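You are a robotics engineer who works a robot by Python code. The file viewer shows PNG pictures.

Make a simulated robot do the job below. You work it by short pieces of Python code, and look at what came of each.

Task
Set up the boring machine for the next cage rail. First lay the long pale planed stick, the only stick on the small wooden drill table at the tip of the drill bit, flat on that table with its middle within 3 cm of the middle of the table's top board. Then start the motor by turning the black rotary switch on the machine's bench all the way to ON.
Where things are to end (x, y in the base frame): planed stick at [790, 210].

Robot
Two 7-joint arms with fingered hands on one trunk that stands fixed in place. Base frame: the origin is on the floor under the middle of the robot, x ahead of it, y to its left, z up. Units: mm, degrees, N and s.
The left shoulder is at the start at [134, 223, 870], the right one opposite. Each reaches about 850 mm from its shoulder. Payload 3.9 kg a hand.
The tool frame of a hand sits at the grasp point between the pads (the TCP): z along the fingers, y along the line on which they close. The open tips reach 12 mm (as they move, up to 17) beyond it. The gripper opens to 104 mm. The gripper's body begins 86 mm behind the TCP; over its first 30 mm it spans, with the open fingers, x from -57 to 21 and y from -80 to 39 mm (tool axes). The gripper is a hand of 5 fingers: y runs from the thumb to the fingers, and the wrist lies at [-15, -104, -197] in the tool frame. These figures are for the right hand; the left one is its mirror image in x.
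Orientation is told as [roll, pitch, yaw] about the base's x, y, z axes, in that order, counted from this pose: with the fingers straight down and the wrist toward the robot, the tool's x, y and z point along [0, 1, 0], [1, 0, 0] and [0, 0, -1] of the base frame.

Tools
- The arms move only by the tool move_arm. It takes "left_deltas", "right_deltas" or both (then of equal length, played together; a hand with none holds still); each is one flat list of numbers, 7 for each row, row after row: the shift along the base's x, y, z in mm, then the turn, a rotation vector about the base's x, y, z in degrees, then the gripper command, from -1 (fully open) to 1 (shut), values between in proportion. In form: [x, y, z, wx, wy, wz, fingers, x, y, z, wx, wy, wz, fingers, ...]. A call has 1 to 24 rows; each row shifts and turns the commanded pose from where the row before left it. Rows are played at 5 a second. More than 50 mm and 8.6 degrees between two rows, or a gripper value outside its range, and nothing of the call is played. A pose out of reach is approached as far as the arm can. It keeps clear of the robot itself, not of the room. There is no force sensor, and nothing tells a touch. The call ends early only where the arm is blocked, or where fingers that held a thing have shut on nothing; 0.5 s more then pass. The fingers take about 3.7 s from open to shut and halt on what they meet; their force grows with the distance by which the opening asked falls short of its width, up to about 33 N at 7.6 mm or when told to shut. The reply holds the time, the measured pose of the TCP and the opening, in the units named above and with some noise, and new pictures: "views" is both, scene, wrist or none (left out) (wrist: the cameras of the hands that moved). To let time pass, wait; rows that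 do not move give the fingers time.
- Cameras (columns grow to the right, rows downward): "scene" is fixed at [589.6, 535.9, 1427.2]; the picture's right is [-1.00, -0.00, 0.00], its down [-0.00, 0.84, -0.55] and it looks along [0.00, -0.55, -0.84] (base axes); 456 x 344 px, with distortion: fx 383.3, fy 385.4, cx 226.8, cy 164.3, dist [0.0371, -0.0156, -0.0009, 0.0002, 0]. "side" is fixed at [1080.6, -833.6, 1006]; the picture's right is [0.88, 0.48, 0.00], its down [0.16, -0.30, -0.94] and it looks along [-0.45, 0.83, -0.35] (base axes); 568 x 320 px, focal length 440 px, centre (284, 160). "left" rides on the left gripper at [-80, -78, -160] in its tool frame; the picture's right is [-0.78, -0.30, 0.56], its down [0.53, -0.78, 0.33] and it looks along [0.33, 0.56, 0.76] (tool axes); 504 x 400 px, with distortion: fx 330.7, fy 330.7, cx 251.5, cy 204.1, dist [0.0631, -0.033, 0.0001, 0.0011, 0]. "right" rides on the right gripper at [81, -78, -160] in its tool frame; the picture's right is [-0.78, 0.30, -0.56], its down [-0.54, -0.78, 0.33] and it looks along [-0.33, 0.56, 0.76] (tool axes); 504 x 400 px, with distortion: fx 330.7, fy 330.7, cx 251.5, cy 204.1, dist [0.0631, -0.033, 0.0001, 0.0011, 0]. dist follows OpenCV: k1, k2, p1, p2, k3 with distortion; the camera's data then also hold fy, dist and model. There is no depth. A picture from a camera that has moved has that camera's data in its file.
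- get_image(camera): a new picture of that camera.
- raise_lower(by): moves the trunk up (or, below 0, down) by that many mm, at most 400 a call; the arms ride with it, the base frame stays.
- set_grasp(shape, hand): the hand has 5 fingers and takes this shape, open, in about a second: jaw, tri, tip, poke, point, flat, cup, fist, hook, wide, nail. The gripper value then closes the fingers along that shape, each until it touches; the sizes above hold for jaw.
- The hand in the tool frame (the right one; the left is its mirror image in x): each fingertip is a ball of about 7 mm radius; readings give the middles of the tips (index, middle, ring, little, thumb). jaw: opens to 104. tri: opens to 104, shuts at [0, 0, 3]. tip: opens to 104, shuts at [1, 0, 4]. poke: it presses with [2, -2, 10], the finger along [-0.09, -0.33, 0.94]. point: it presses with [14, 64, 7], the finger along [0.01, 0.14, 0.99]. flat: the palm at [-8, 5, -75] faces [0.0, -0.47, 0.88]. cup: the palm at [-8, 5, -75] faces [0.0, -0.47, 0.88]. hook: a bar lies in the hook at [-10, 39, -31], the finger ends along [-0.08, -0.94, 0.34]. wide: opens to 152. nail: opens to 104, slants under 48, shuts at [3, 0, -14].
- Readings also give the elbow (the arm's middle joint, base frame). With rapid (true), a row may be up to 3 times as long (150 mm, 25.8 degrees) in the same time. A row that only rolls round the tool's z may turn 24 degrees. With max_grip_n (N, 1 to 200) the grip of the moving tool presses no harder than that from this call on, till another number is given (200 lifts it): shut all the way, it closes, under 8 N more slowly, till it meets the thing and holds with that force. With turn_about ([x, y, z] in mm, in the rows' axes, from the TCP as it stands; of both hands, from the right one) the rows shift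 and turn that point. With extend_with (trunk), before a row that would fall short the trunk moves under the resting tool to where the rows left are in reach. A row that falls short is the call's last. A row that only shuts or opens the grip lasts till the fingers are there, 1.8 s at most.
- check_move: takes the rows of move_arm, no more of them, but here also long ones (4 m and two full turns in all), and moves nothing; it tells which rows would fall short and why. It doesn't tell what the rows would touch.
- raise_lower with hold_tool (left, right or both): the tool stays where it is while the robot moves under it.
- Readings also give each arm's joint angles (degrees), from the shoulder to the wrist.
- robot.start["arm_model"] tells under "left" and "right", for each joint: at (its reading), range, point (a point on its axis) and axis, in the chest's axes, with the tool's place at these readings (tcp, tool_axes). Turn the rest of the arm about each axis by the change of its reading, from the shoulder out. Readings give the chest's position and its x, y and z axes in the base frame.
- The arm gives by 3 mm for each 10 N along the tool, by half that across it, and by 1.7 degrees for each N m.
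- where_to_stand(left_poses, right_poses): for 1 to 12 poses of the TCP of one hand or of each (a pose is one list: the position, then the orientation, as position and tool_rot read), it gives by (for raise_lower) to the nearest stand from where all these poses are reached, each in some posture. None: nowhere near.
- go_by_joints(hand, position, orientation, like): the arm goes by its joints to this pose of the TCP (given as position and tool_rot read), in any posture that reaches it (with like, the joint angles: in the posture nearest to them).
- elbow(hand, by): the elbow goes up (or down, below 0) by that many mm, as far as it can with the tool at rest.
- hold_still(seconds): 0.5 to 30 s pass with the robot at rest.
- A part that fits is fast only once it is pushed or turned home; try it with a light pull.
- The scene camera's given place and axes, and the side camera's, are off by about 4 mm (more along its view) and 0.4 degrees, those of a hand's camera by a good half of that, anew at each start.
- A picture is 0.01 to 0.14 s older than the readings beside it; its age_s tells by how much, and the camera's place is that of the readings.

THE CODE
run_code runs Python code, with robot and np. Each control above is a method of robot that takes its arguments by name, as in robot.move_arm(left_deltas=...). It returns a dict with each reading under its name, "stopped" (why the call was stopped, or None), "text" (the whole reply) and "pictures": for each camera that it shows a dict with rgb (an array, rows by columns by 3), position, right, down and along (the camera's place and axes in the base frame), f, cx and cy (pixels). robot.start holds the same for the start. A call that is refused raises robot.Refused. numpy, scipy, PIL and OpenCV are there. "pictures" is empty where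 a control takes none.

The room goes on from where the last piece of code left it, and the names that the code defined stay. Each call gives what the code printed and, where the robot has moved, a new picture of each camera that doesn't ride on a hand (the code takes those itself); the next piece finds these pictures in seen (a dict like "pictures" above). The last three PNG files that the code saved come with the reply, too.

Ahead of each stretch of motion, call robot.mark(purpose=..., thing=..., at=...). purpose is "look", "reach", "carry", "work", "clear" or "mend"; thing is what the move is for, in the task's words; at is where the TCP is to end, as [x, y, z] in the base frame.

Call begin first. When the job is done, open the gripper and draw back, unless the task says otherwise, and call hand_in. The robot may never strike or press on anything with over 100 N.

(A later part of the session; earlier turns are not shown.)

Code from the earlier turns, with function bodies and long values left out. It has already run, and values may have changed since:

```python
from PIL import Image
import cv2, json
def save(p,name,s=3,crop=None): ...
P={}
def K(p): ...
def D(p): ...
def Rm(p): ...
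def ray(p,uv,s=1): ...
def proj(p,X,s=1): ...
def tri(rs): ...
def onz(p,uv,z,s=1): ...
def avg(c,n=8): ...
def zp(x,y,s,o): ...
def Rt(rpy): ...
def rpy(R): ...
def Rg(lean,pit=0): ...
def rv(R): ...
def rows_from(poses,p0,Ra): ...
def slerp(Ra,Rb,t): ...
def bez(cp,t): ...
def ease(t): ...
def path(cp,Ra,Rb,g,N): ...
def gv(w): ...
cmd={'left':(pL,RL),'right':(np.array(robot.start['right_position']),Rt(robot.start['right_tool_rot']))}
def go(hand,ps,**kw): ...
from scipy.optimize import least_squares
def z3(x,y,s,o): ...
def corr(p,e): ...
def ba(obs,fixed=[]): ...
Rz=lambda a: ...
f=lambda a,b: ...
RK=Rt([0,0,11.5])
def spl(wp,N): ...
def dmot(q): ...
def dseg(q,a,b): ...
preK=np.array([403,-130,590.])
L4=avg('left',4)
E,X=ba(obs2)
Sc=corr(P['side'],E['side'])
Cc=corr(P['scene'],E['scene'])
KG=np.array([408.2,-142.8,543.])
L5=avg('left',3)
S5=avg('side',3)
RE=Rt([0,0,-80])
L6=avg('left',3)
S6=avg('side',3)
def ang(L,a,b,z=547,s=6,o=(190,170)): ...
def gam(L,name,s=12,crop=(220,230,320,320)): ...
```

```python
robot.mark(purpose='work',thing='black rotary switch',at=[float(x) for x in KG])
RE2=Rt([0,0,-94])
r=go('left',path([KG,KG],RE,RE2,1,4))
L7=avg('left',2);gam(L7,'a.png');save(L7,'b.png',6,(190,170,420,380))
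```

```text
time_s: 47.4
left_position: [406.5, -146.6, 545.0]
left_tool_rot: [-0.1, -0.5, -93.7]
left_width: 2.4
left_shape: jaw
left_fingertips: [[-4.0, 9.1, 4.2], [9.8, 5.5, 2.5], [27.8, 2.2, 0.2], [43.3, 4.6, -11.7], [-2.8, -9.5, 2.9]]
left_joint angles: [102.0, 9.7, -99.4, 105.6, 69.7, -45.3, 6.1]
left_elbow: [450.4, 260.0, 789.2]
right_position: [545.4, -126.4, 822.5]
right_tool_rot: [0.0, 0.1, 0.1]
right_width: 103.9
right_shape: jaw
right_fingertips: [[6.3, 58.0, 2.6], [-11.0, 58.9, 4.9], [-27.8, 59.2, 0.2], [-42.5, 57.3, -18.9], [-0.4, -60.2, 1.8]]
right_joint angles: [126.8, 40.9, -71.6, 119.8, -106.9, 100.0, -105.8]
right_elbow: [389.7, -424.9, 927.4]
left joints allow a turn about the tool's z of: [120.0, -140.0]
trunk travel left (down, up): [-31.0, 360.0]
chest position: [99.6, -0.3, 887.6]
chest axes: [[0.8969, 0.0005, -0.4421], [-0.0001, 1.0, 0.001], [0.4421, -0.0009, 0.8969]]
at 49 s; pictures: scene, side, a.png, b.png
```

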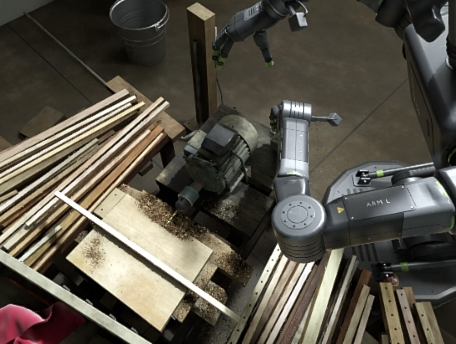

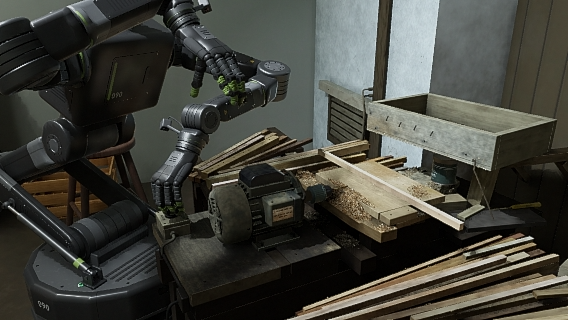

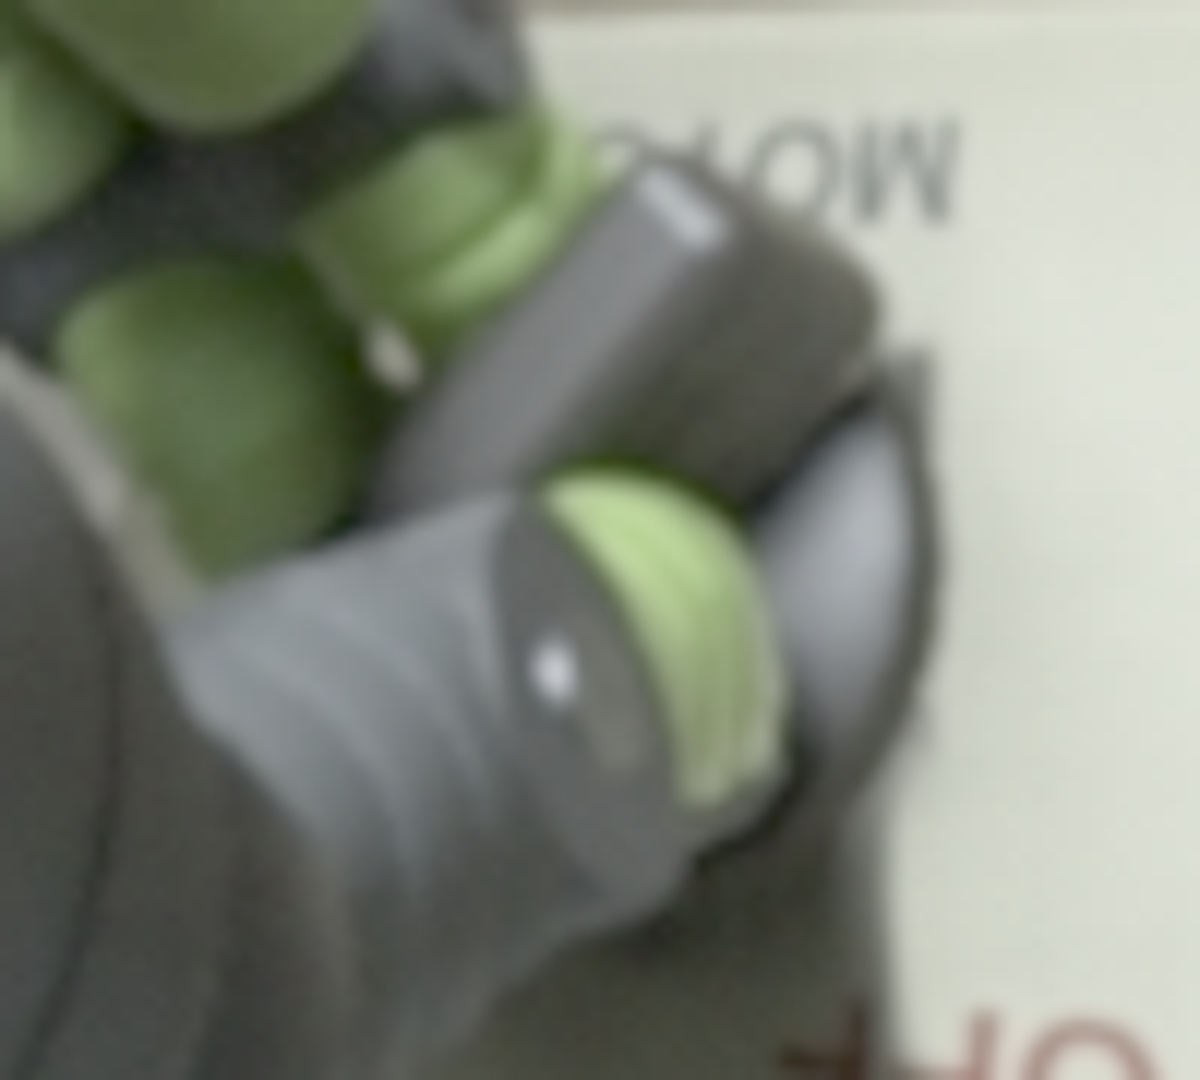

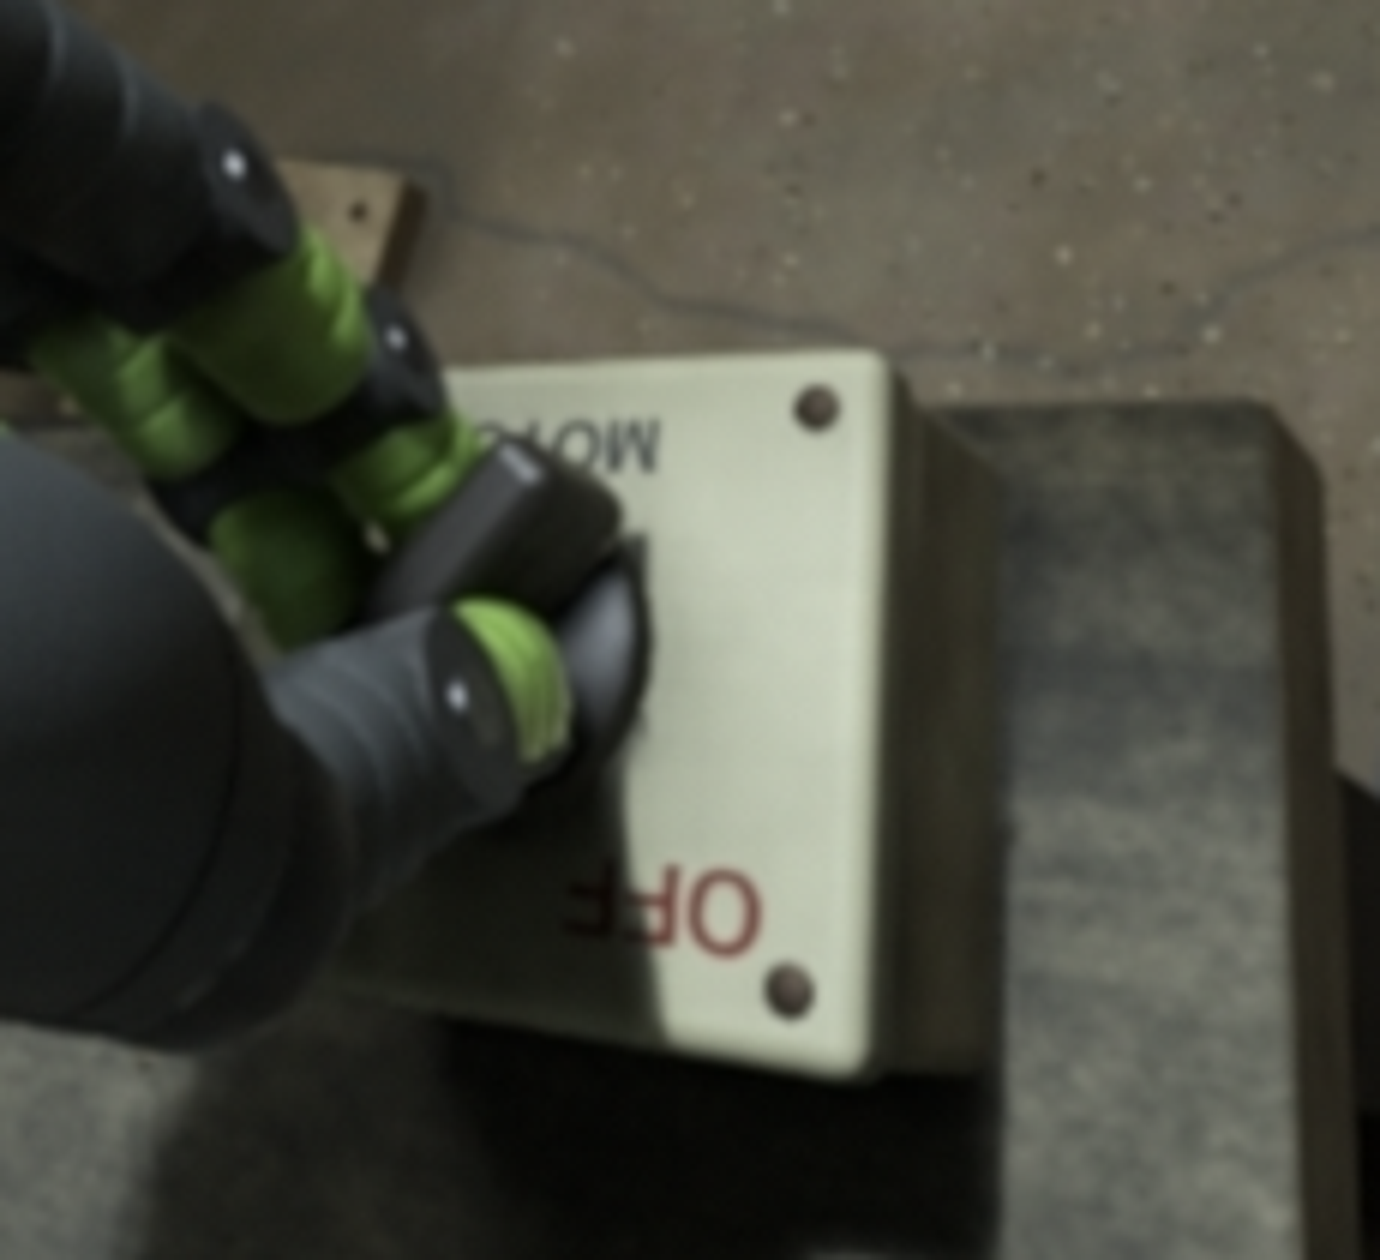

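```python
print(ang(L6,(330,470),(660,220),s=12,o=(220,230)),ang(L7,(420,385),(625,170),s=12,o=(220,230)))
fr=[robot.get_image(camera='right')['pictures']['right'] for i in range(3)]
Image.fromarray(np.hstack([cv2.resize(np.array(f['rgb'],np.uint8)[60:180,0:80],None,fx=5,fy=5,interpolation=cv2.INTER_CUBIC) for f in [P['right']]+fr])).save('a.png')
```

```text
15.921235977873096 12.453339916272302
at 53 s; pictures: a.png
```

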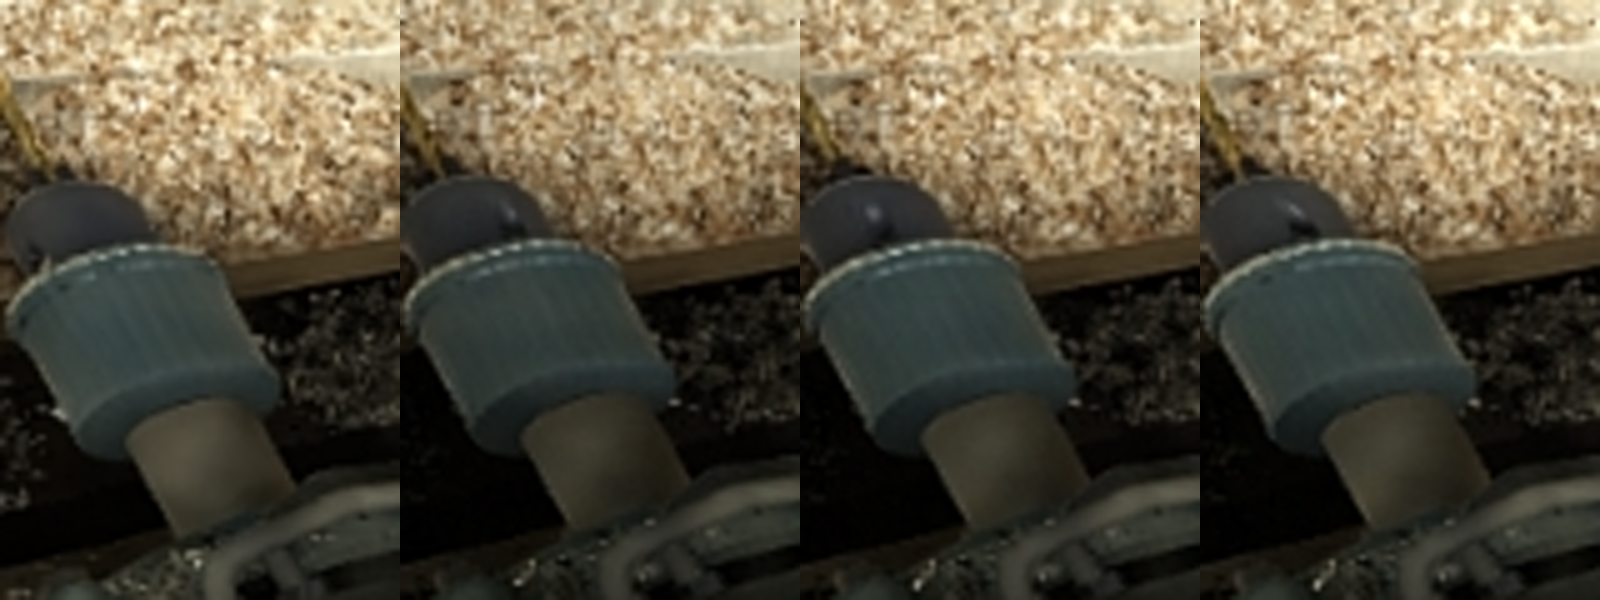

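```python
END=np.array([400,-60,665.])
ps=[(KG,RE2,gv(46))]+[(p,R,gv(46) if i<3 else -1) for i,(p,R,g) in enumerate(path([KG,KG+[0,0,85],END],RE2,RE2,0,9))]
c=robot.check_move(left_deltas=rows_from(ps,*cmd['left']))['text'];print(c);assert c.startswith('every')
robot.mark(purpose='clear',thing='black rotary switch',at=[float(x) for x in END])
r=go('left',ps)
L8=avg('left',2);save(L8,'a.png',3);S8=avg('side',2);save(S8,'b.png',3);C8=avg('scene',2);save(C8,'c.png',3)
```

```text
every row is in reach
left fingertips at the last pose, as now bent (base frame): [[393.0, -69.0, 662.0], [409.0, -66.0, 663.0], [428.0, -65.0, 666.0], [442.0, -69.0, 678.0], [399.0, -51.0, 664.0]]
time_s: 58.9
left_position: [399.3, -61.6, 668.2]
left_tool_rot: [0.0, -0.2, -94.1]
left_width: 97.2
left_shape: jaw
left_fingertips: [[-6.0, 55.0, 4.8], [11.4, 58.4, 3.7], [27.5, 59.5, 0.4], [41.8, 53.9, -16.7], [-0.1, -58.7, 1.9]]
left_joint angles: [115.1, 25.5, -89.6, 122.9, 86.3, -53.2, 4.2]
left_elbow: [437.7, 347.0, 864.6]
right_position: [545.6, -126.0, 822.4]
right_tool_rot: [0.0, 0.2, 0.1]
right_width: 103.9
right_shape: jaw
right_fingertips: [[6.3, 58.0, 2.6], [-11.0, 58.9, 4.9], [-27.8, 59.2, 0.2], [-42.5, 57.3, -18.9], [-0.4, -60.2, 1.8]]
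right_joint angles: [127.1, 40.9, -71.5, 119.8, -106.7, 100.2, -105.8]
right_elbow: [386.1, -425.9, 924.0]
left joints allow a turn about the tool's z of: [80.0, -150.0]
trunk travel left (down, up): [-31.0, 360.0]
chest position: [101.5, -1.3, 886.3]
chest axes: [[0.8956, 0.0002, -0.4448], [0.0, 1.0, 0.0005], [0.4448, -0.0005, 0.8956]]
at 65 s; pictures: scene, side, a.png, b.png, c.png
```

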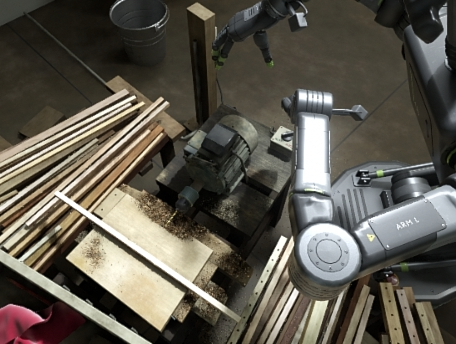

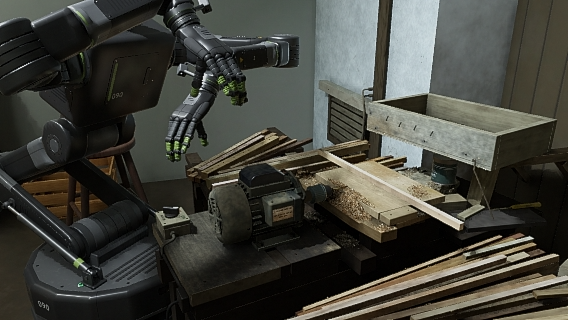

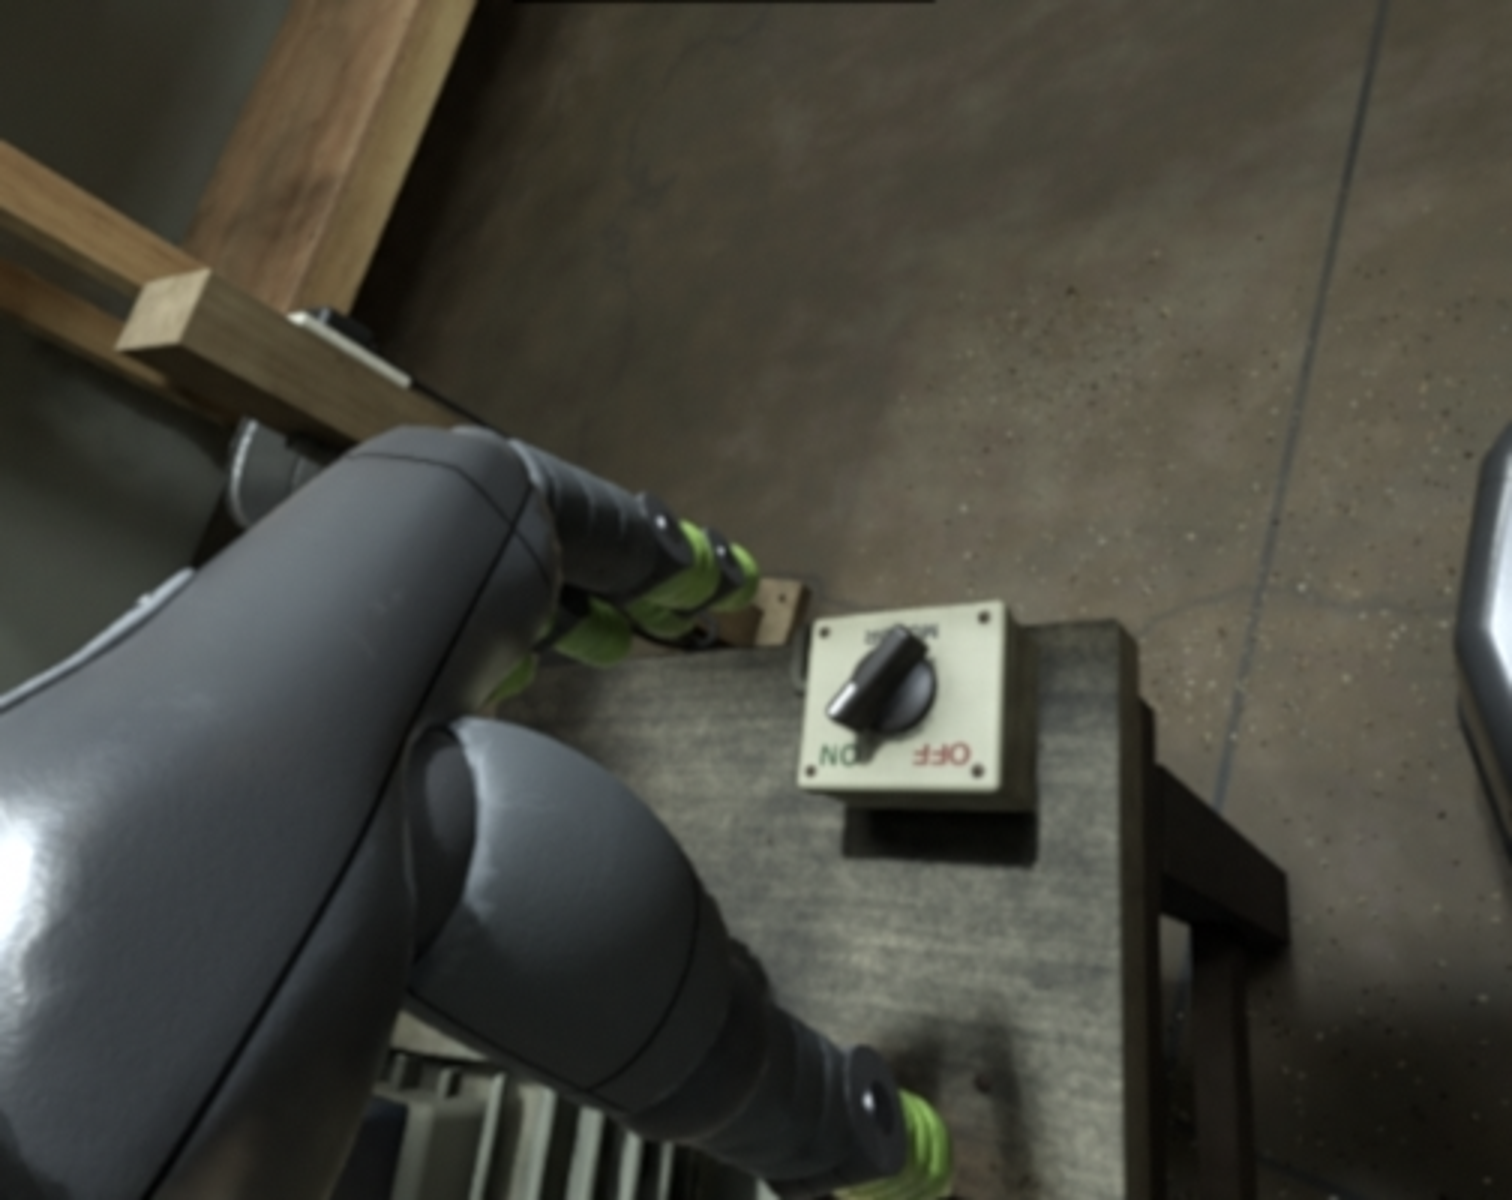

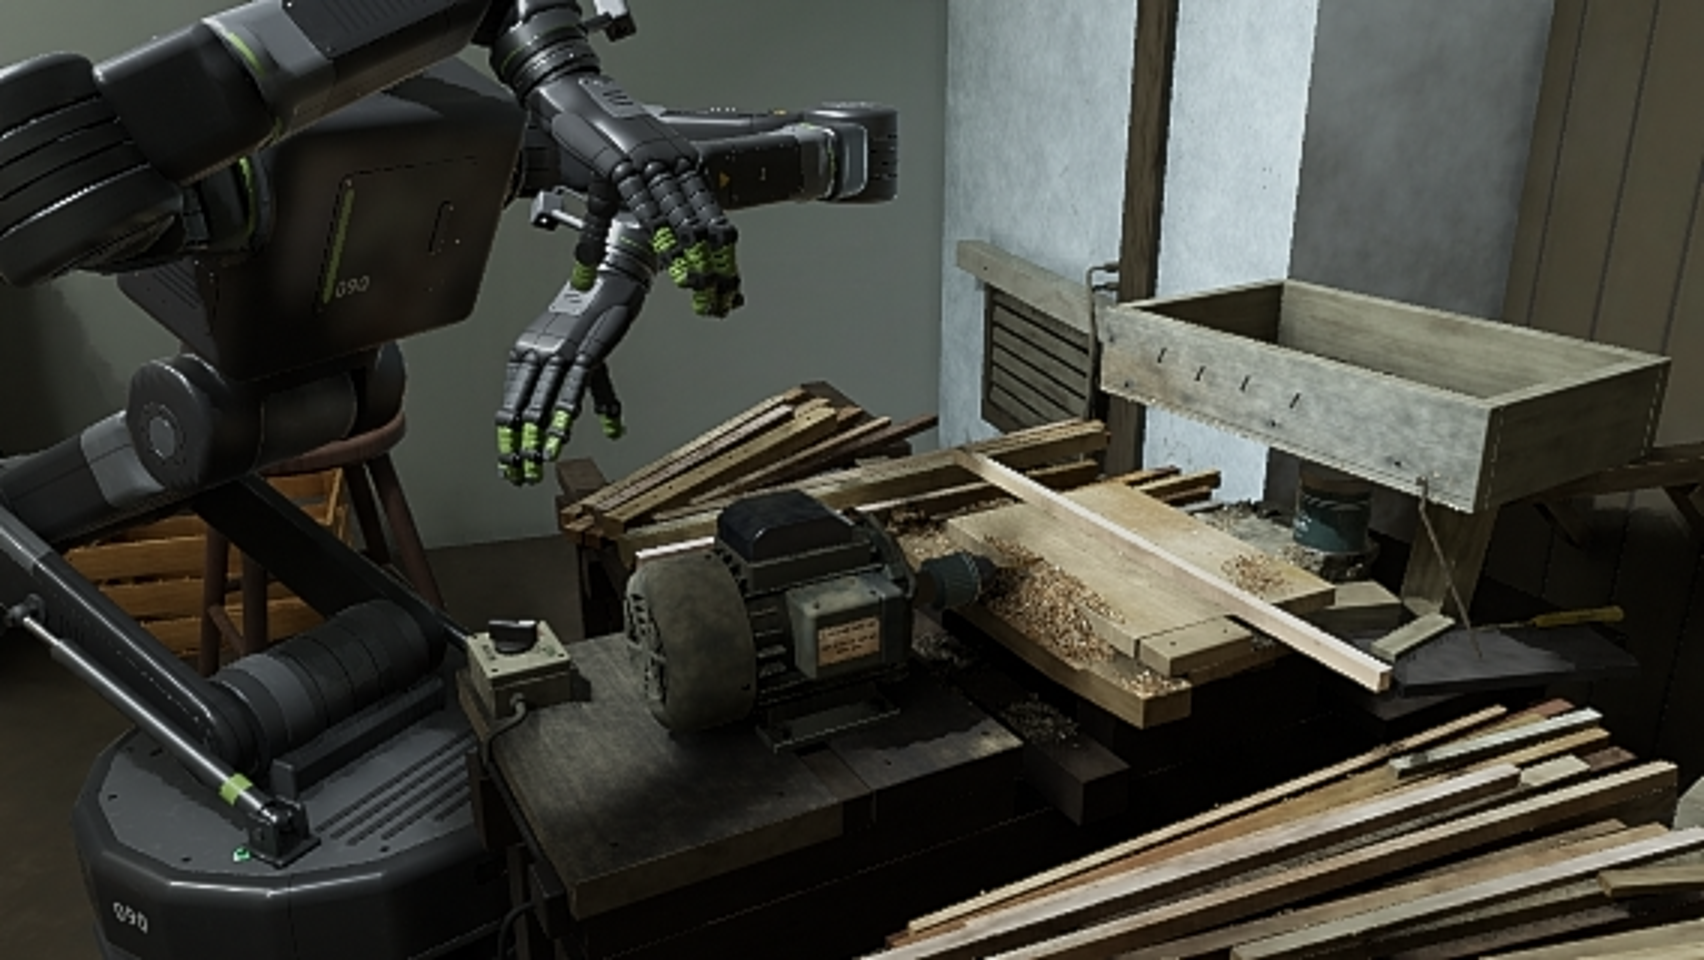

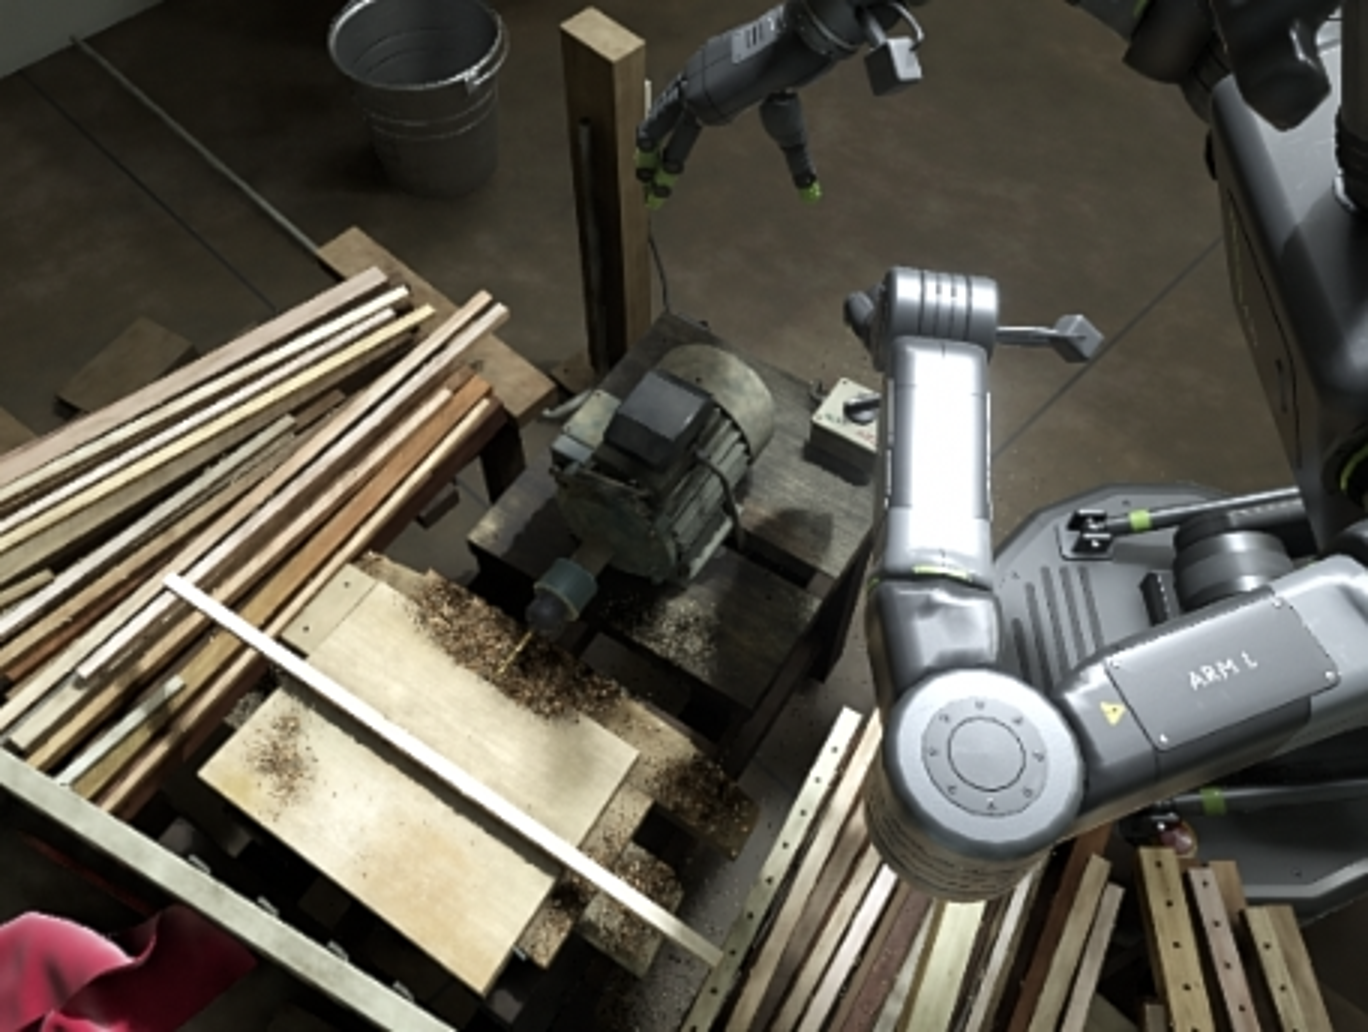

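```python
a=tri([ray(Cc,(717,960),3),ray(Sc,(958,448),3)]);b=tri([ray(Cc,(168,579),3),ray(Sc,(1386,671),3)])
m=(a[0]+b[0])/2;print(a,b,m,np.linalg.norm(m[:2]-[790,210]),np.mean([X[k] for k in 'ABCD'],0))
Lc=corr(L8,E['left'])
h=tri([ray(Lc,(831,712),3),ray(Sc,(535,623),3)]);t=tri([ray(Lc,(903,629),3),ray(Sc,(490,623),3)]);v=h[0]-t[0]
print(h,t,np.degrees(np.arctan2(v[1],v[0])))
fr=[robot.get_image(camera='right')['pictures']['right'] for i in range(4)]
Image.fromarray(np.hstack([cv2.resize(np.array(f['rgb'],np.uint8)[60:180,0:80],None,fx=4,fy=4,interpolation=cv2.INTER_CUBIC) for f in fr])).save('a.png')
gam(L8,'b.png',12,(255,190,350,275))
```

```text
(array([557.9, 367.2, 563.4]), [0.1, 0.1]) (array([1020. ,   63.5,  564.6]), [0.8, 0.8]) [788.9 215.4 564. ] 5.462453061001299 [786.7 219.9 549.5]
(array([ 423.8, -139.3,  548.1]), [1.6, 1.6]) (array([ 388.8, -151.1,  545. ]), [1.2, 1.2]) 18.60464756748641
at 69 s; pictures: a.png, b.png
```

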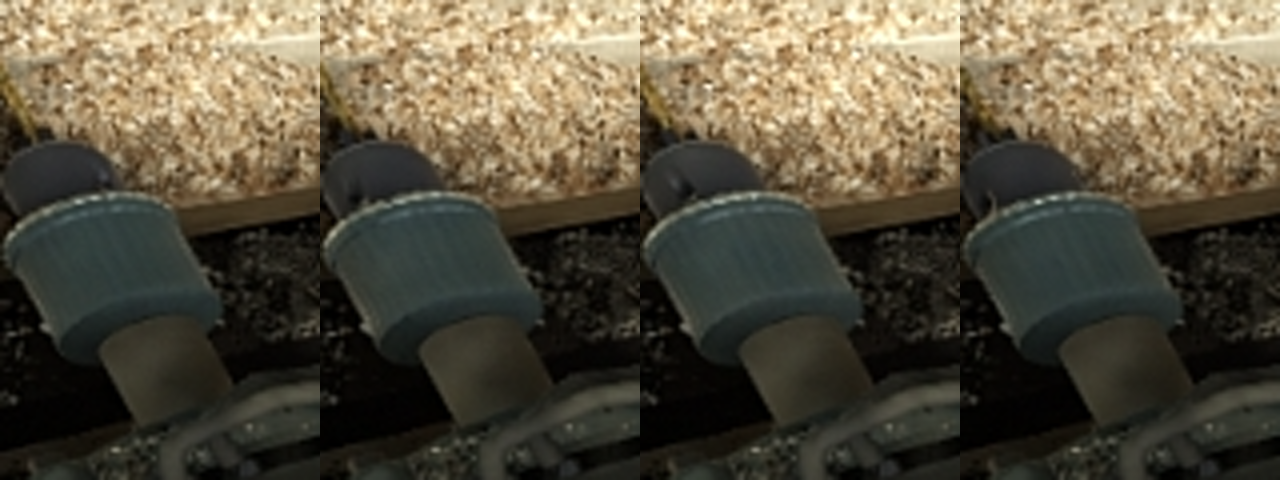

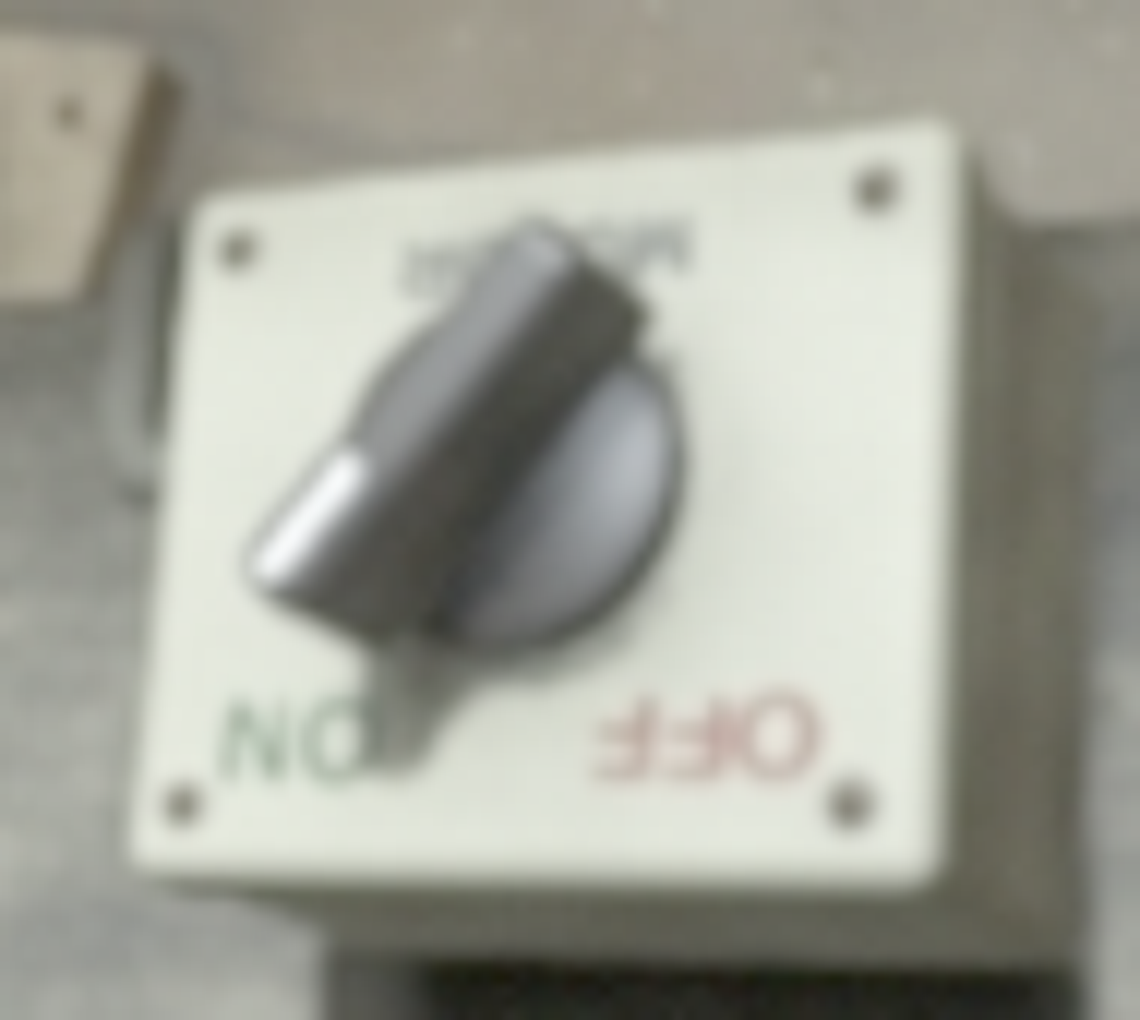

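```python
z8=lambda x,y:zp(x,y,12,(255,190));z4=lambda x,y:zp(x,y,10,(260,215));z6=lambda x,y:zp(x,y,6,(190,170));z12=lambda x,y:zp(x,y,12,(220,230))
views=[(L4,dict(s1=z4(1092,291),s2=z4(831,1224),s3=z4(419,130),w1=z4(254,682),w2=z4(421,608),t=z4(752,460))),
(L5,dict(s1=z6(806,413),s2=z6(608,1066),w2=z12(305,553),t=z12(735,345))),
(L6,dict(s2=z6(851,486),s4=z6(695,1054),t=z12(710,262))),
(L7,dict(s2=z6(815,407),s4=z6(789,991),t=z12(680,205))),
(L8,dict(s1=z8(236,249),s2=z8(875,190),s3=z8(182,804),s4=z8(850,805),w1=z8(260,586),w2=z8(357,456),t=z8(545,240)))]
def f(x):
    C=x[:3];ya=x[3];a,b=x[4:6];H=x[6:12].reshape(3,2);th=x[12:17];T=x[17:].reshape(5,3);res=list(T.ravel()/.7)+[(C[2]-526.8)/1]
    for i,(L,o) in enumerate(views):
        Lc=corr(L,E['left'])
        M={k:C+Rz(ya)@[s*a,t*b,0] for k,(s,t) in dict(s1=(-1,-1),s2=(-1,1),s3=(1,-1),s4=(1,1)).items()}
        M.update({k:C+Rz(th[i])@[H[j,0],0,H[j,1]] for j,k in enumerate(['w1','w2','t'])})
        for k,uv in o.items(): res+=list((proj(Lc,M[k]+T[i])[0]-uv)/.4)
    return np.array(res)
s=least_squares(f,np.r_[409,-143,527,57,26,31,17,22,5,22,-19,19,100,100,15,15,15,np.zeros(15)])
print(s.x[:17],np.sqrt(np.mean(s.fun**2)),s.x[12:17]-s.x[3],np.sqrt(np.diag(np.linalg.inv(s.jac.T@s.jac)))[12:17])
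```

```text
[ 407.8 -142.8  526.9   57.3   26.3   31.5   17.5   22.     4.6   21.5
  -19.7   20.4   97.3   96.4   21.8   22.6   18.2] 1.0359741258194142 [ 40.   39.1 -35.6 -34.7 -39.1] [1.1 1.2 1.8 2.  2. ]
at 69 s; pictures: none, as the robot has not moved
```

Request:
hand_in()

```text
Handed in.
```

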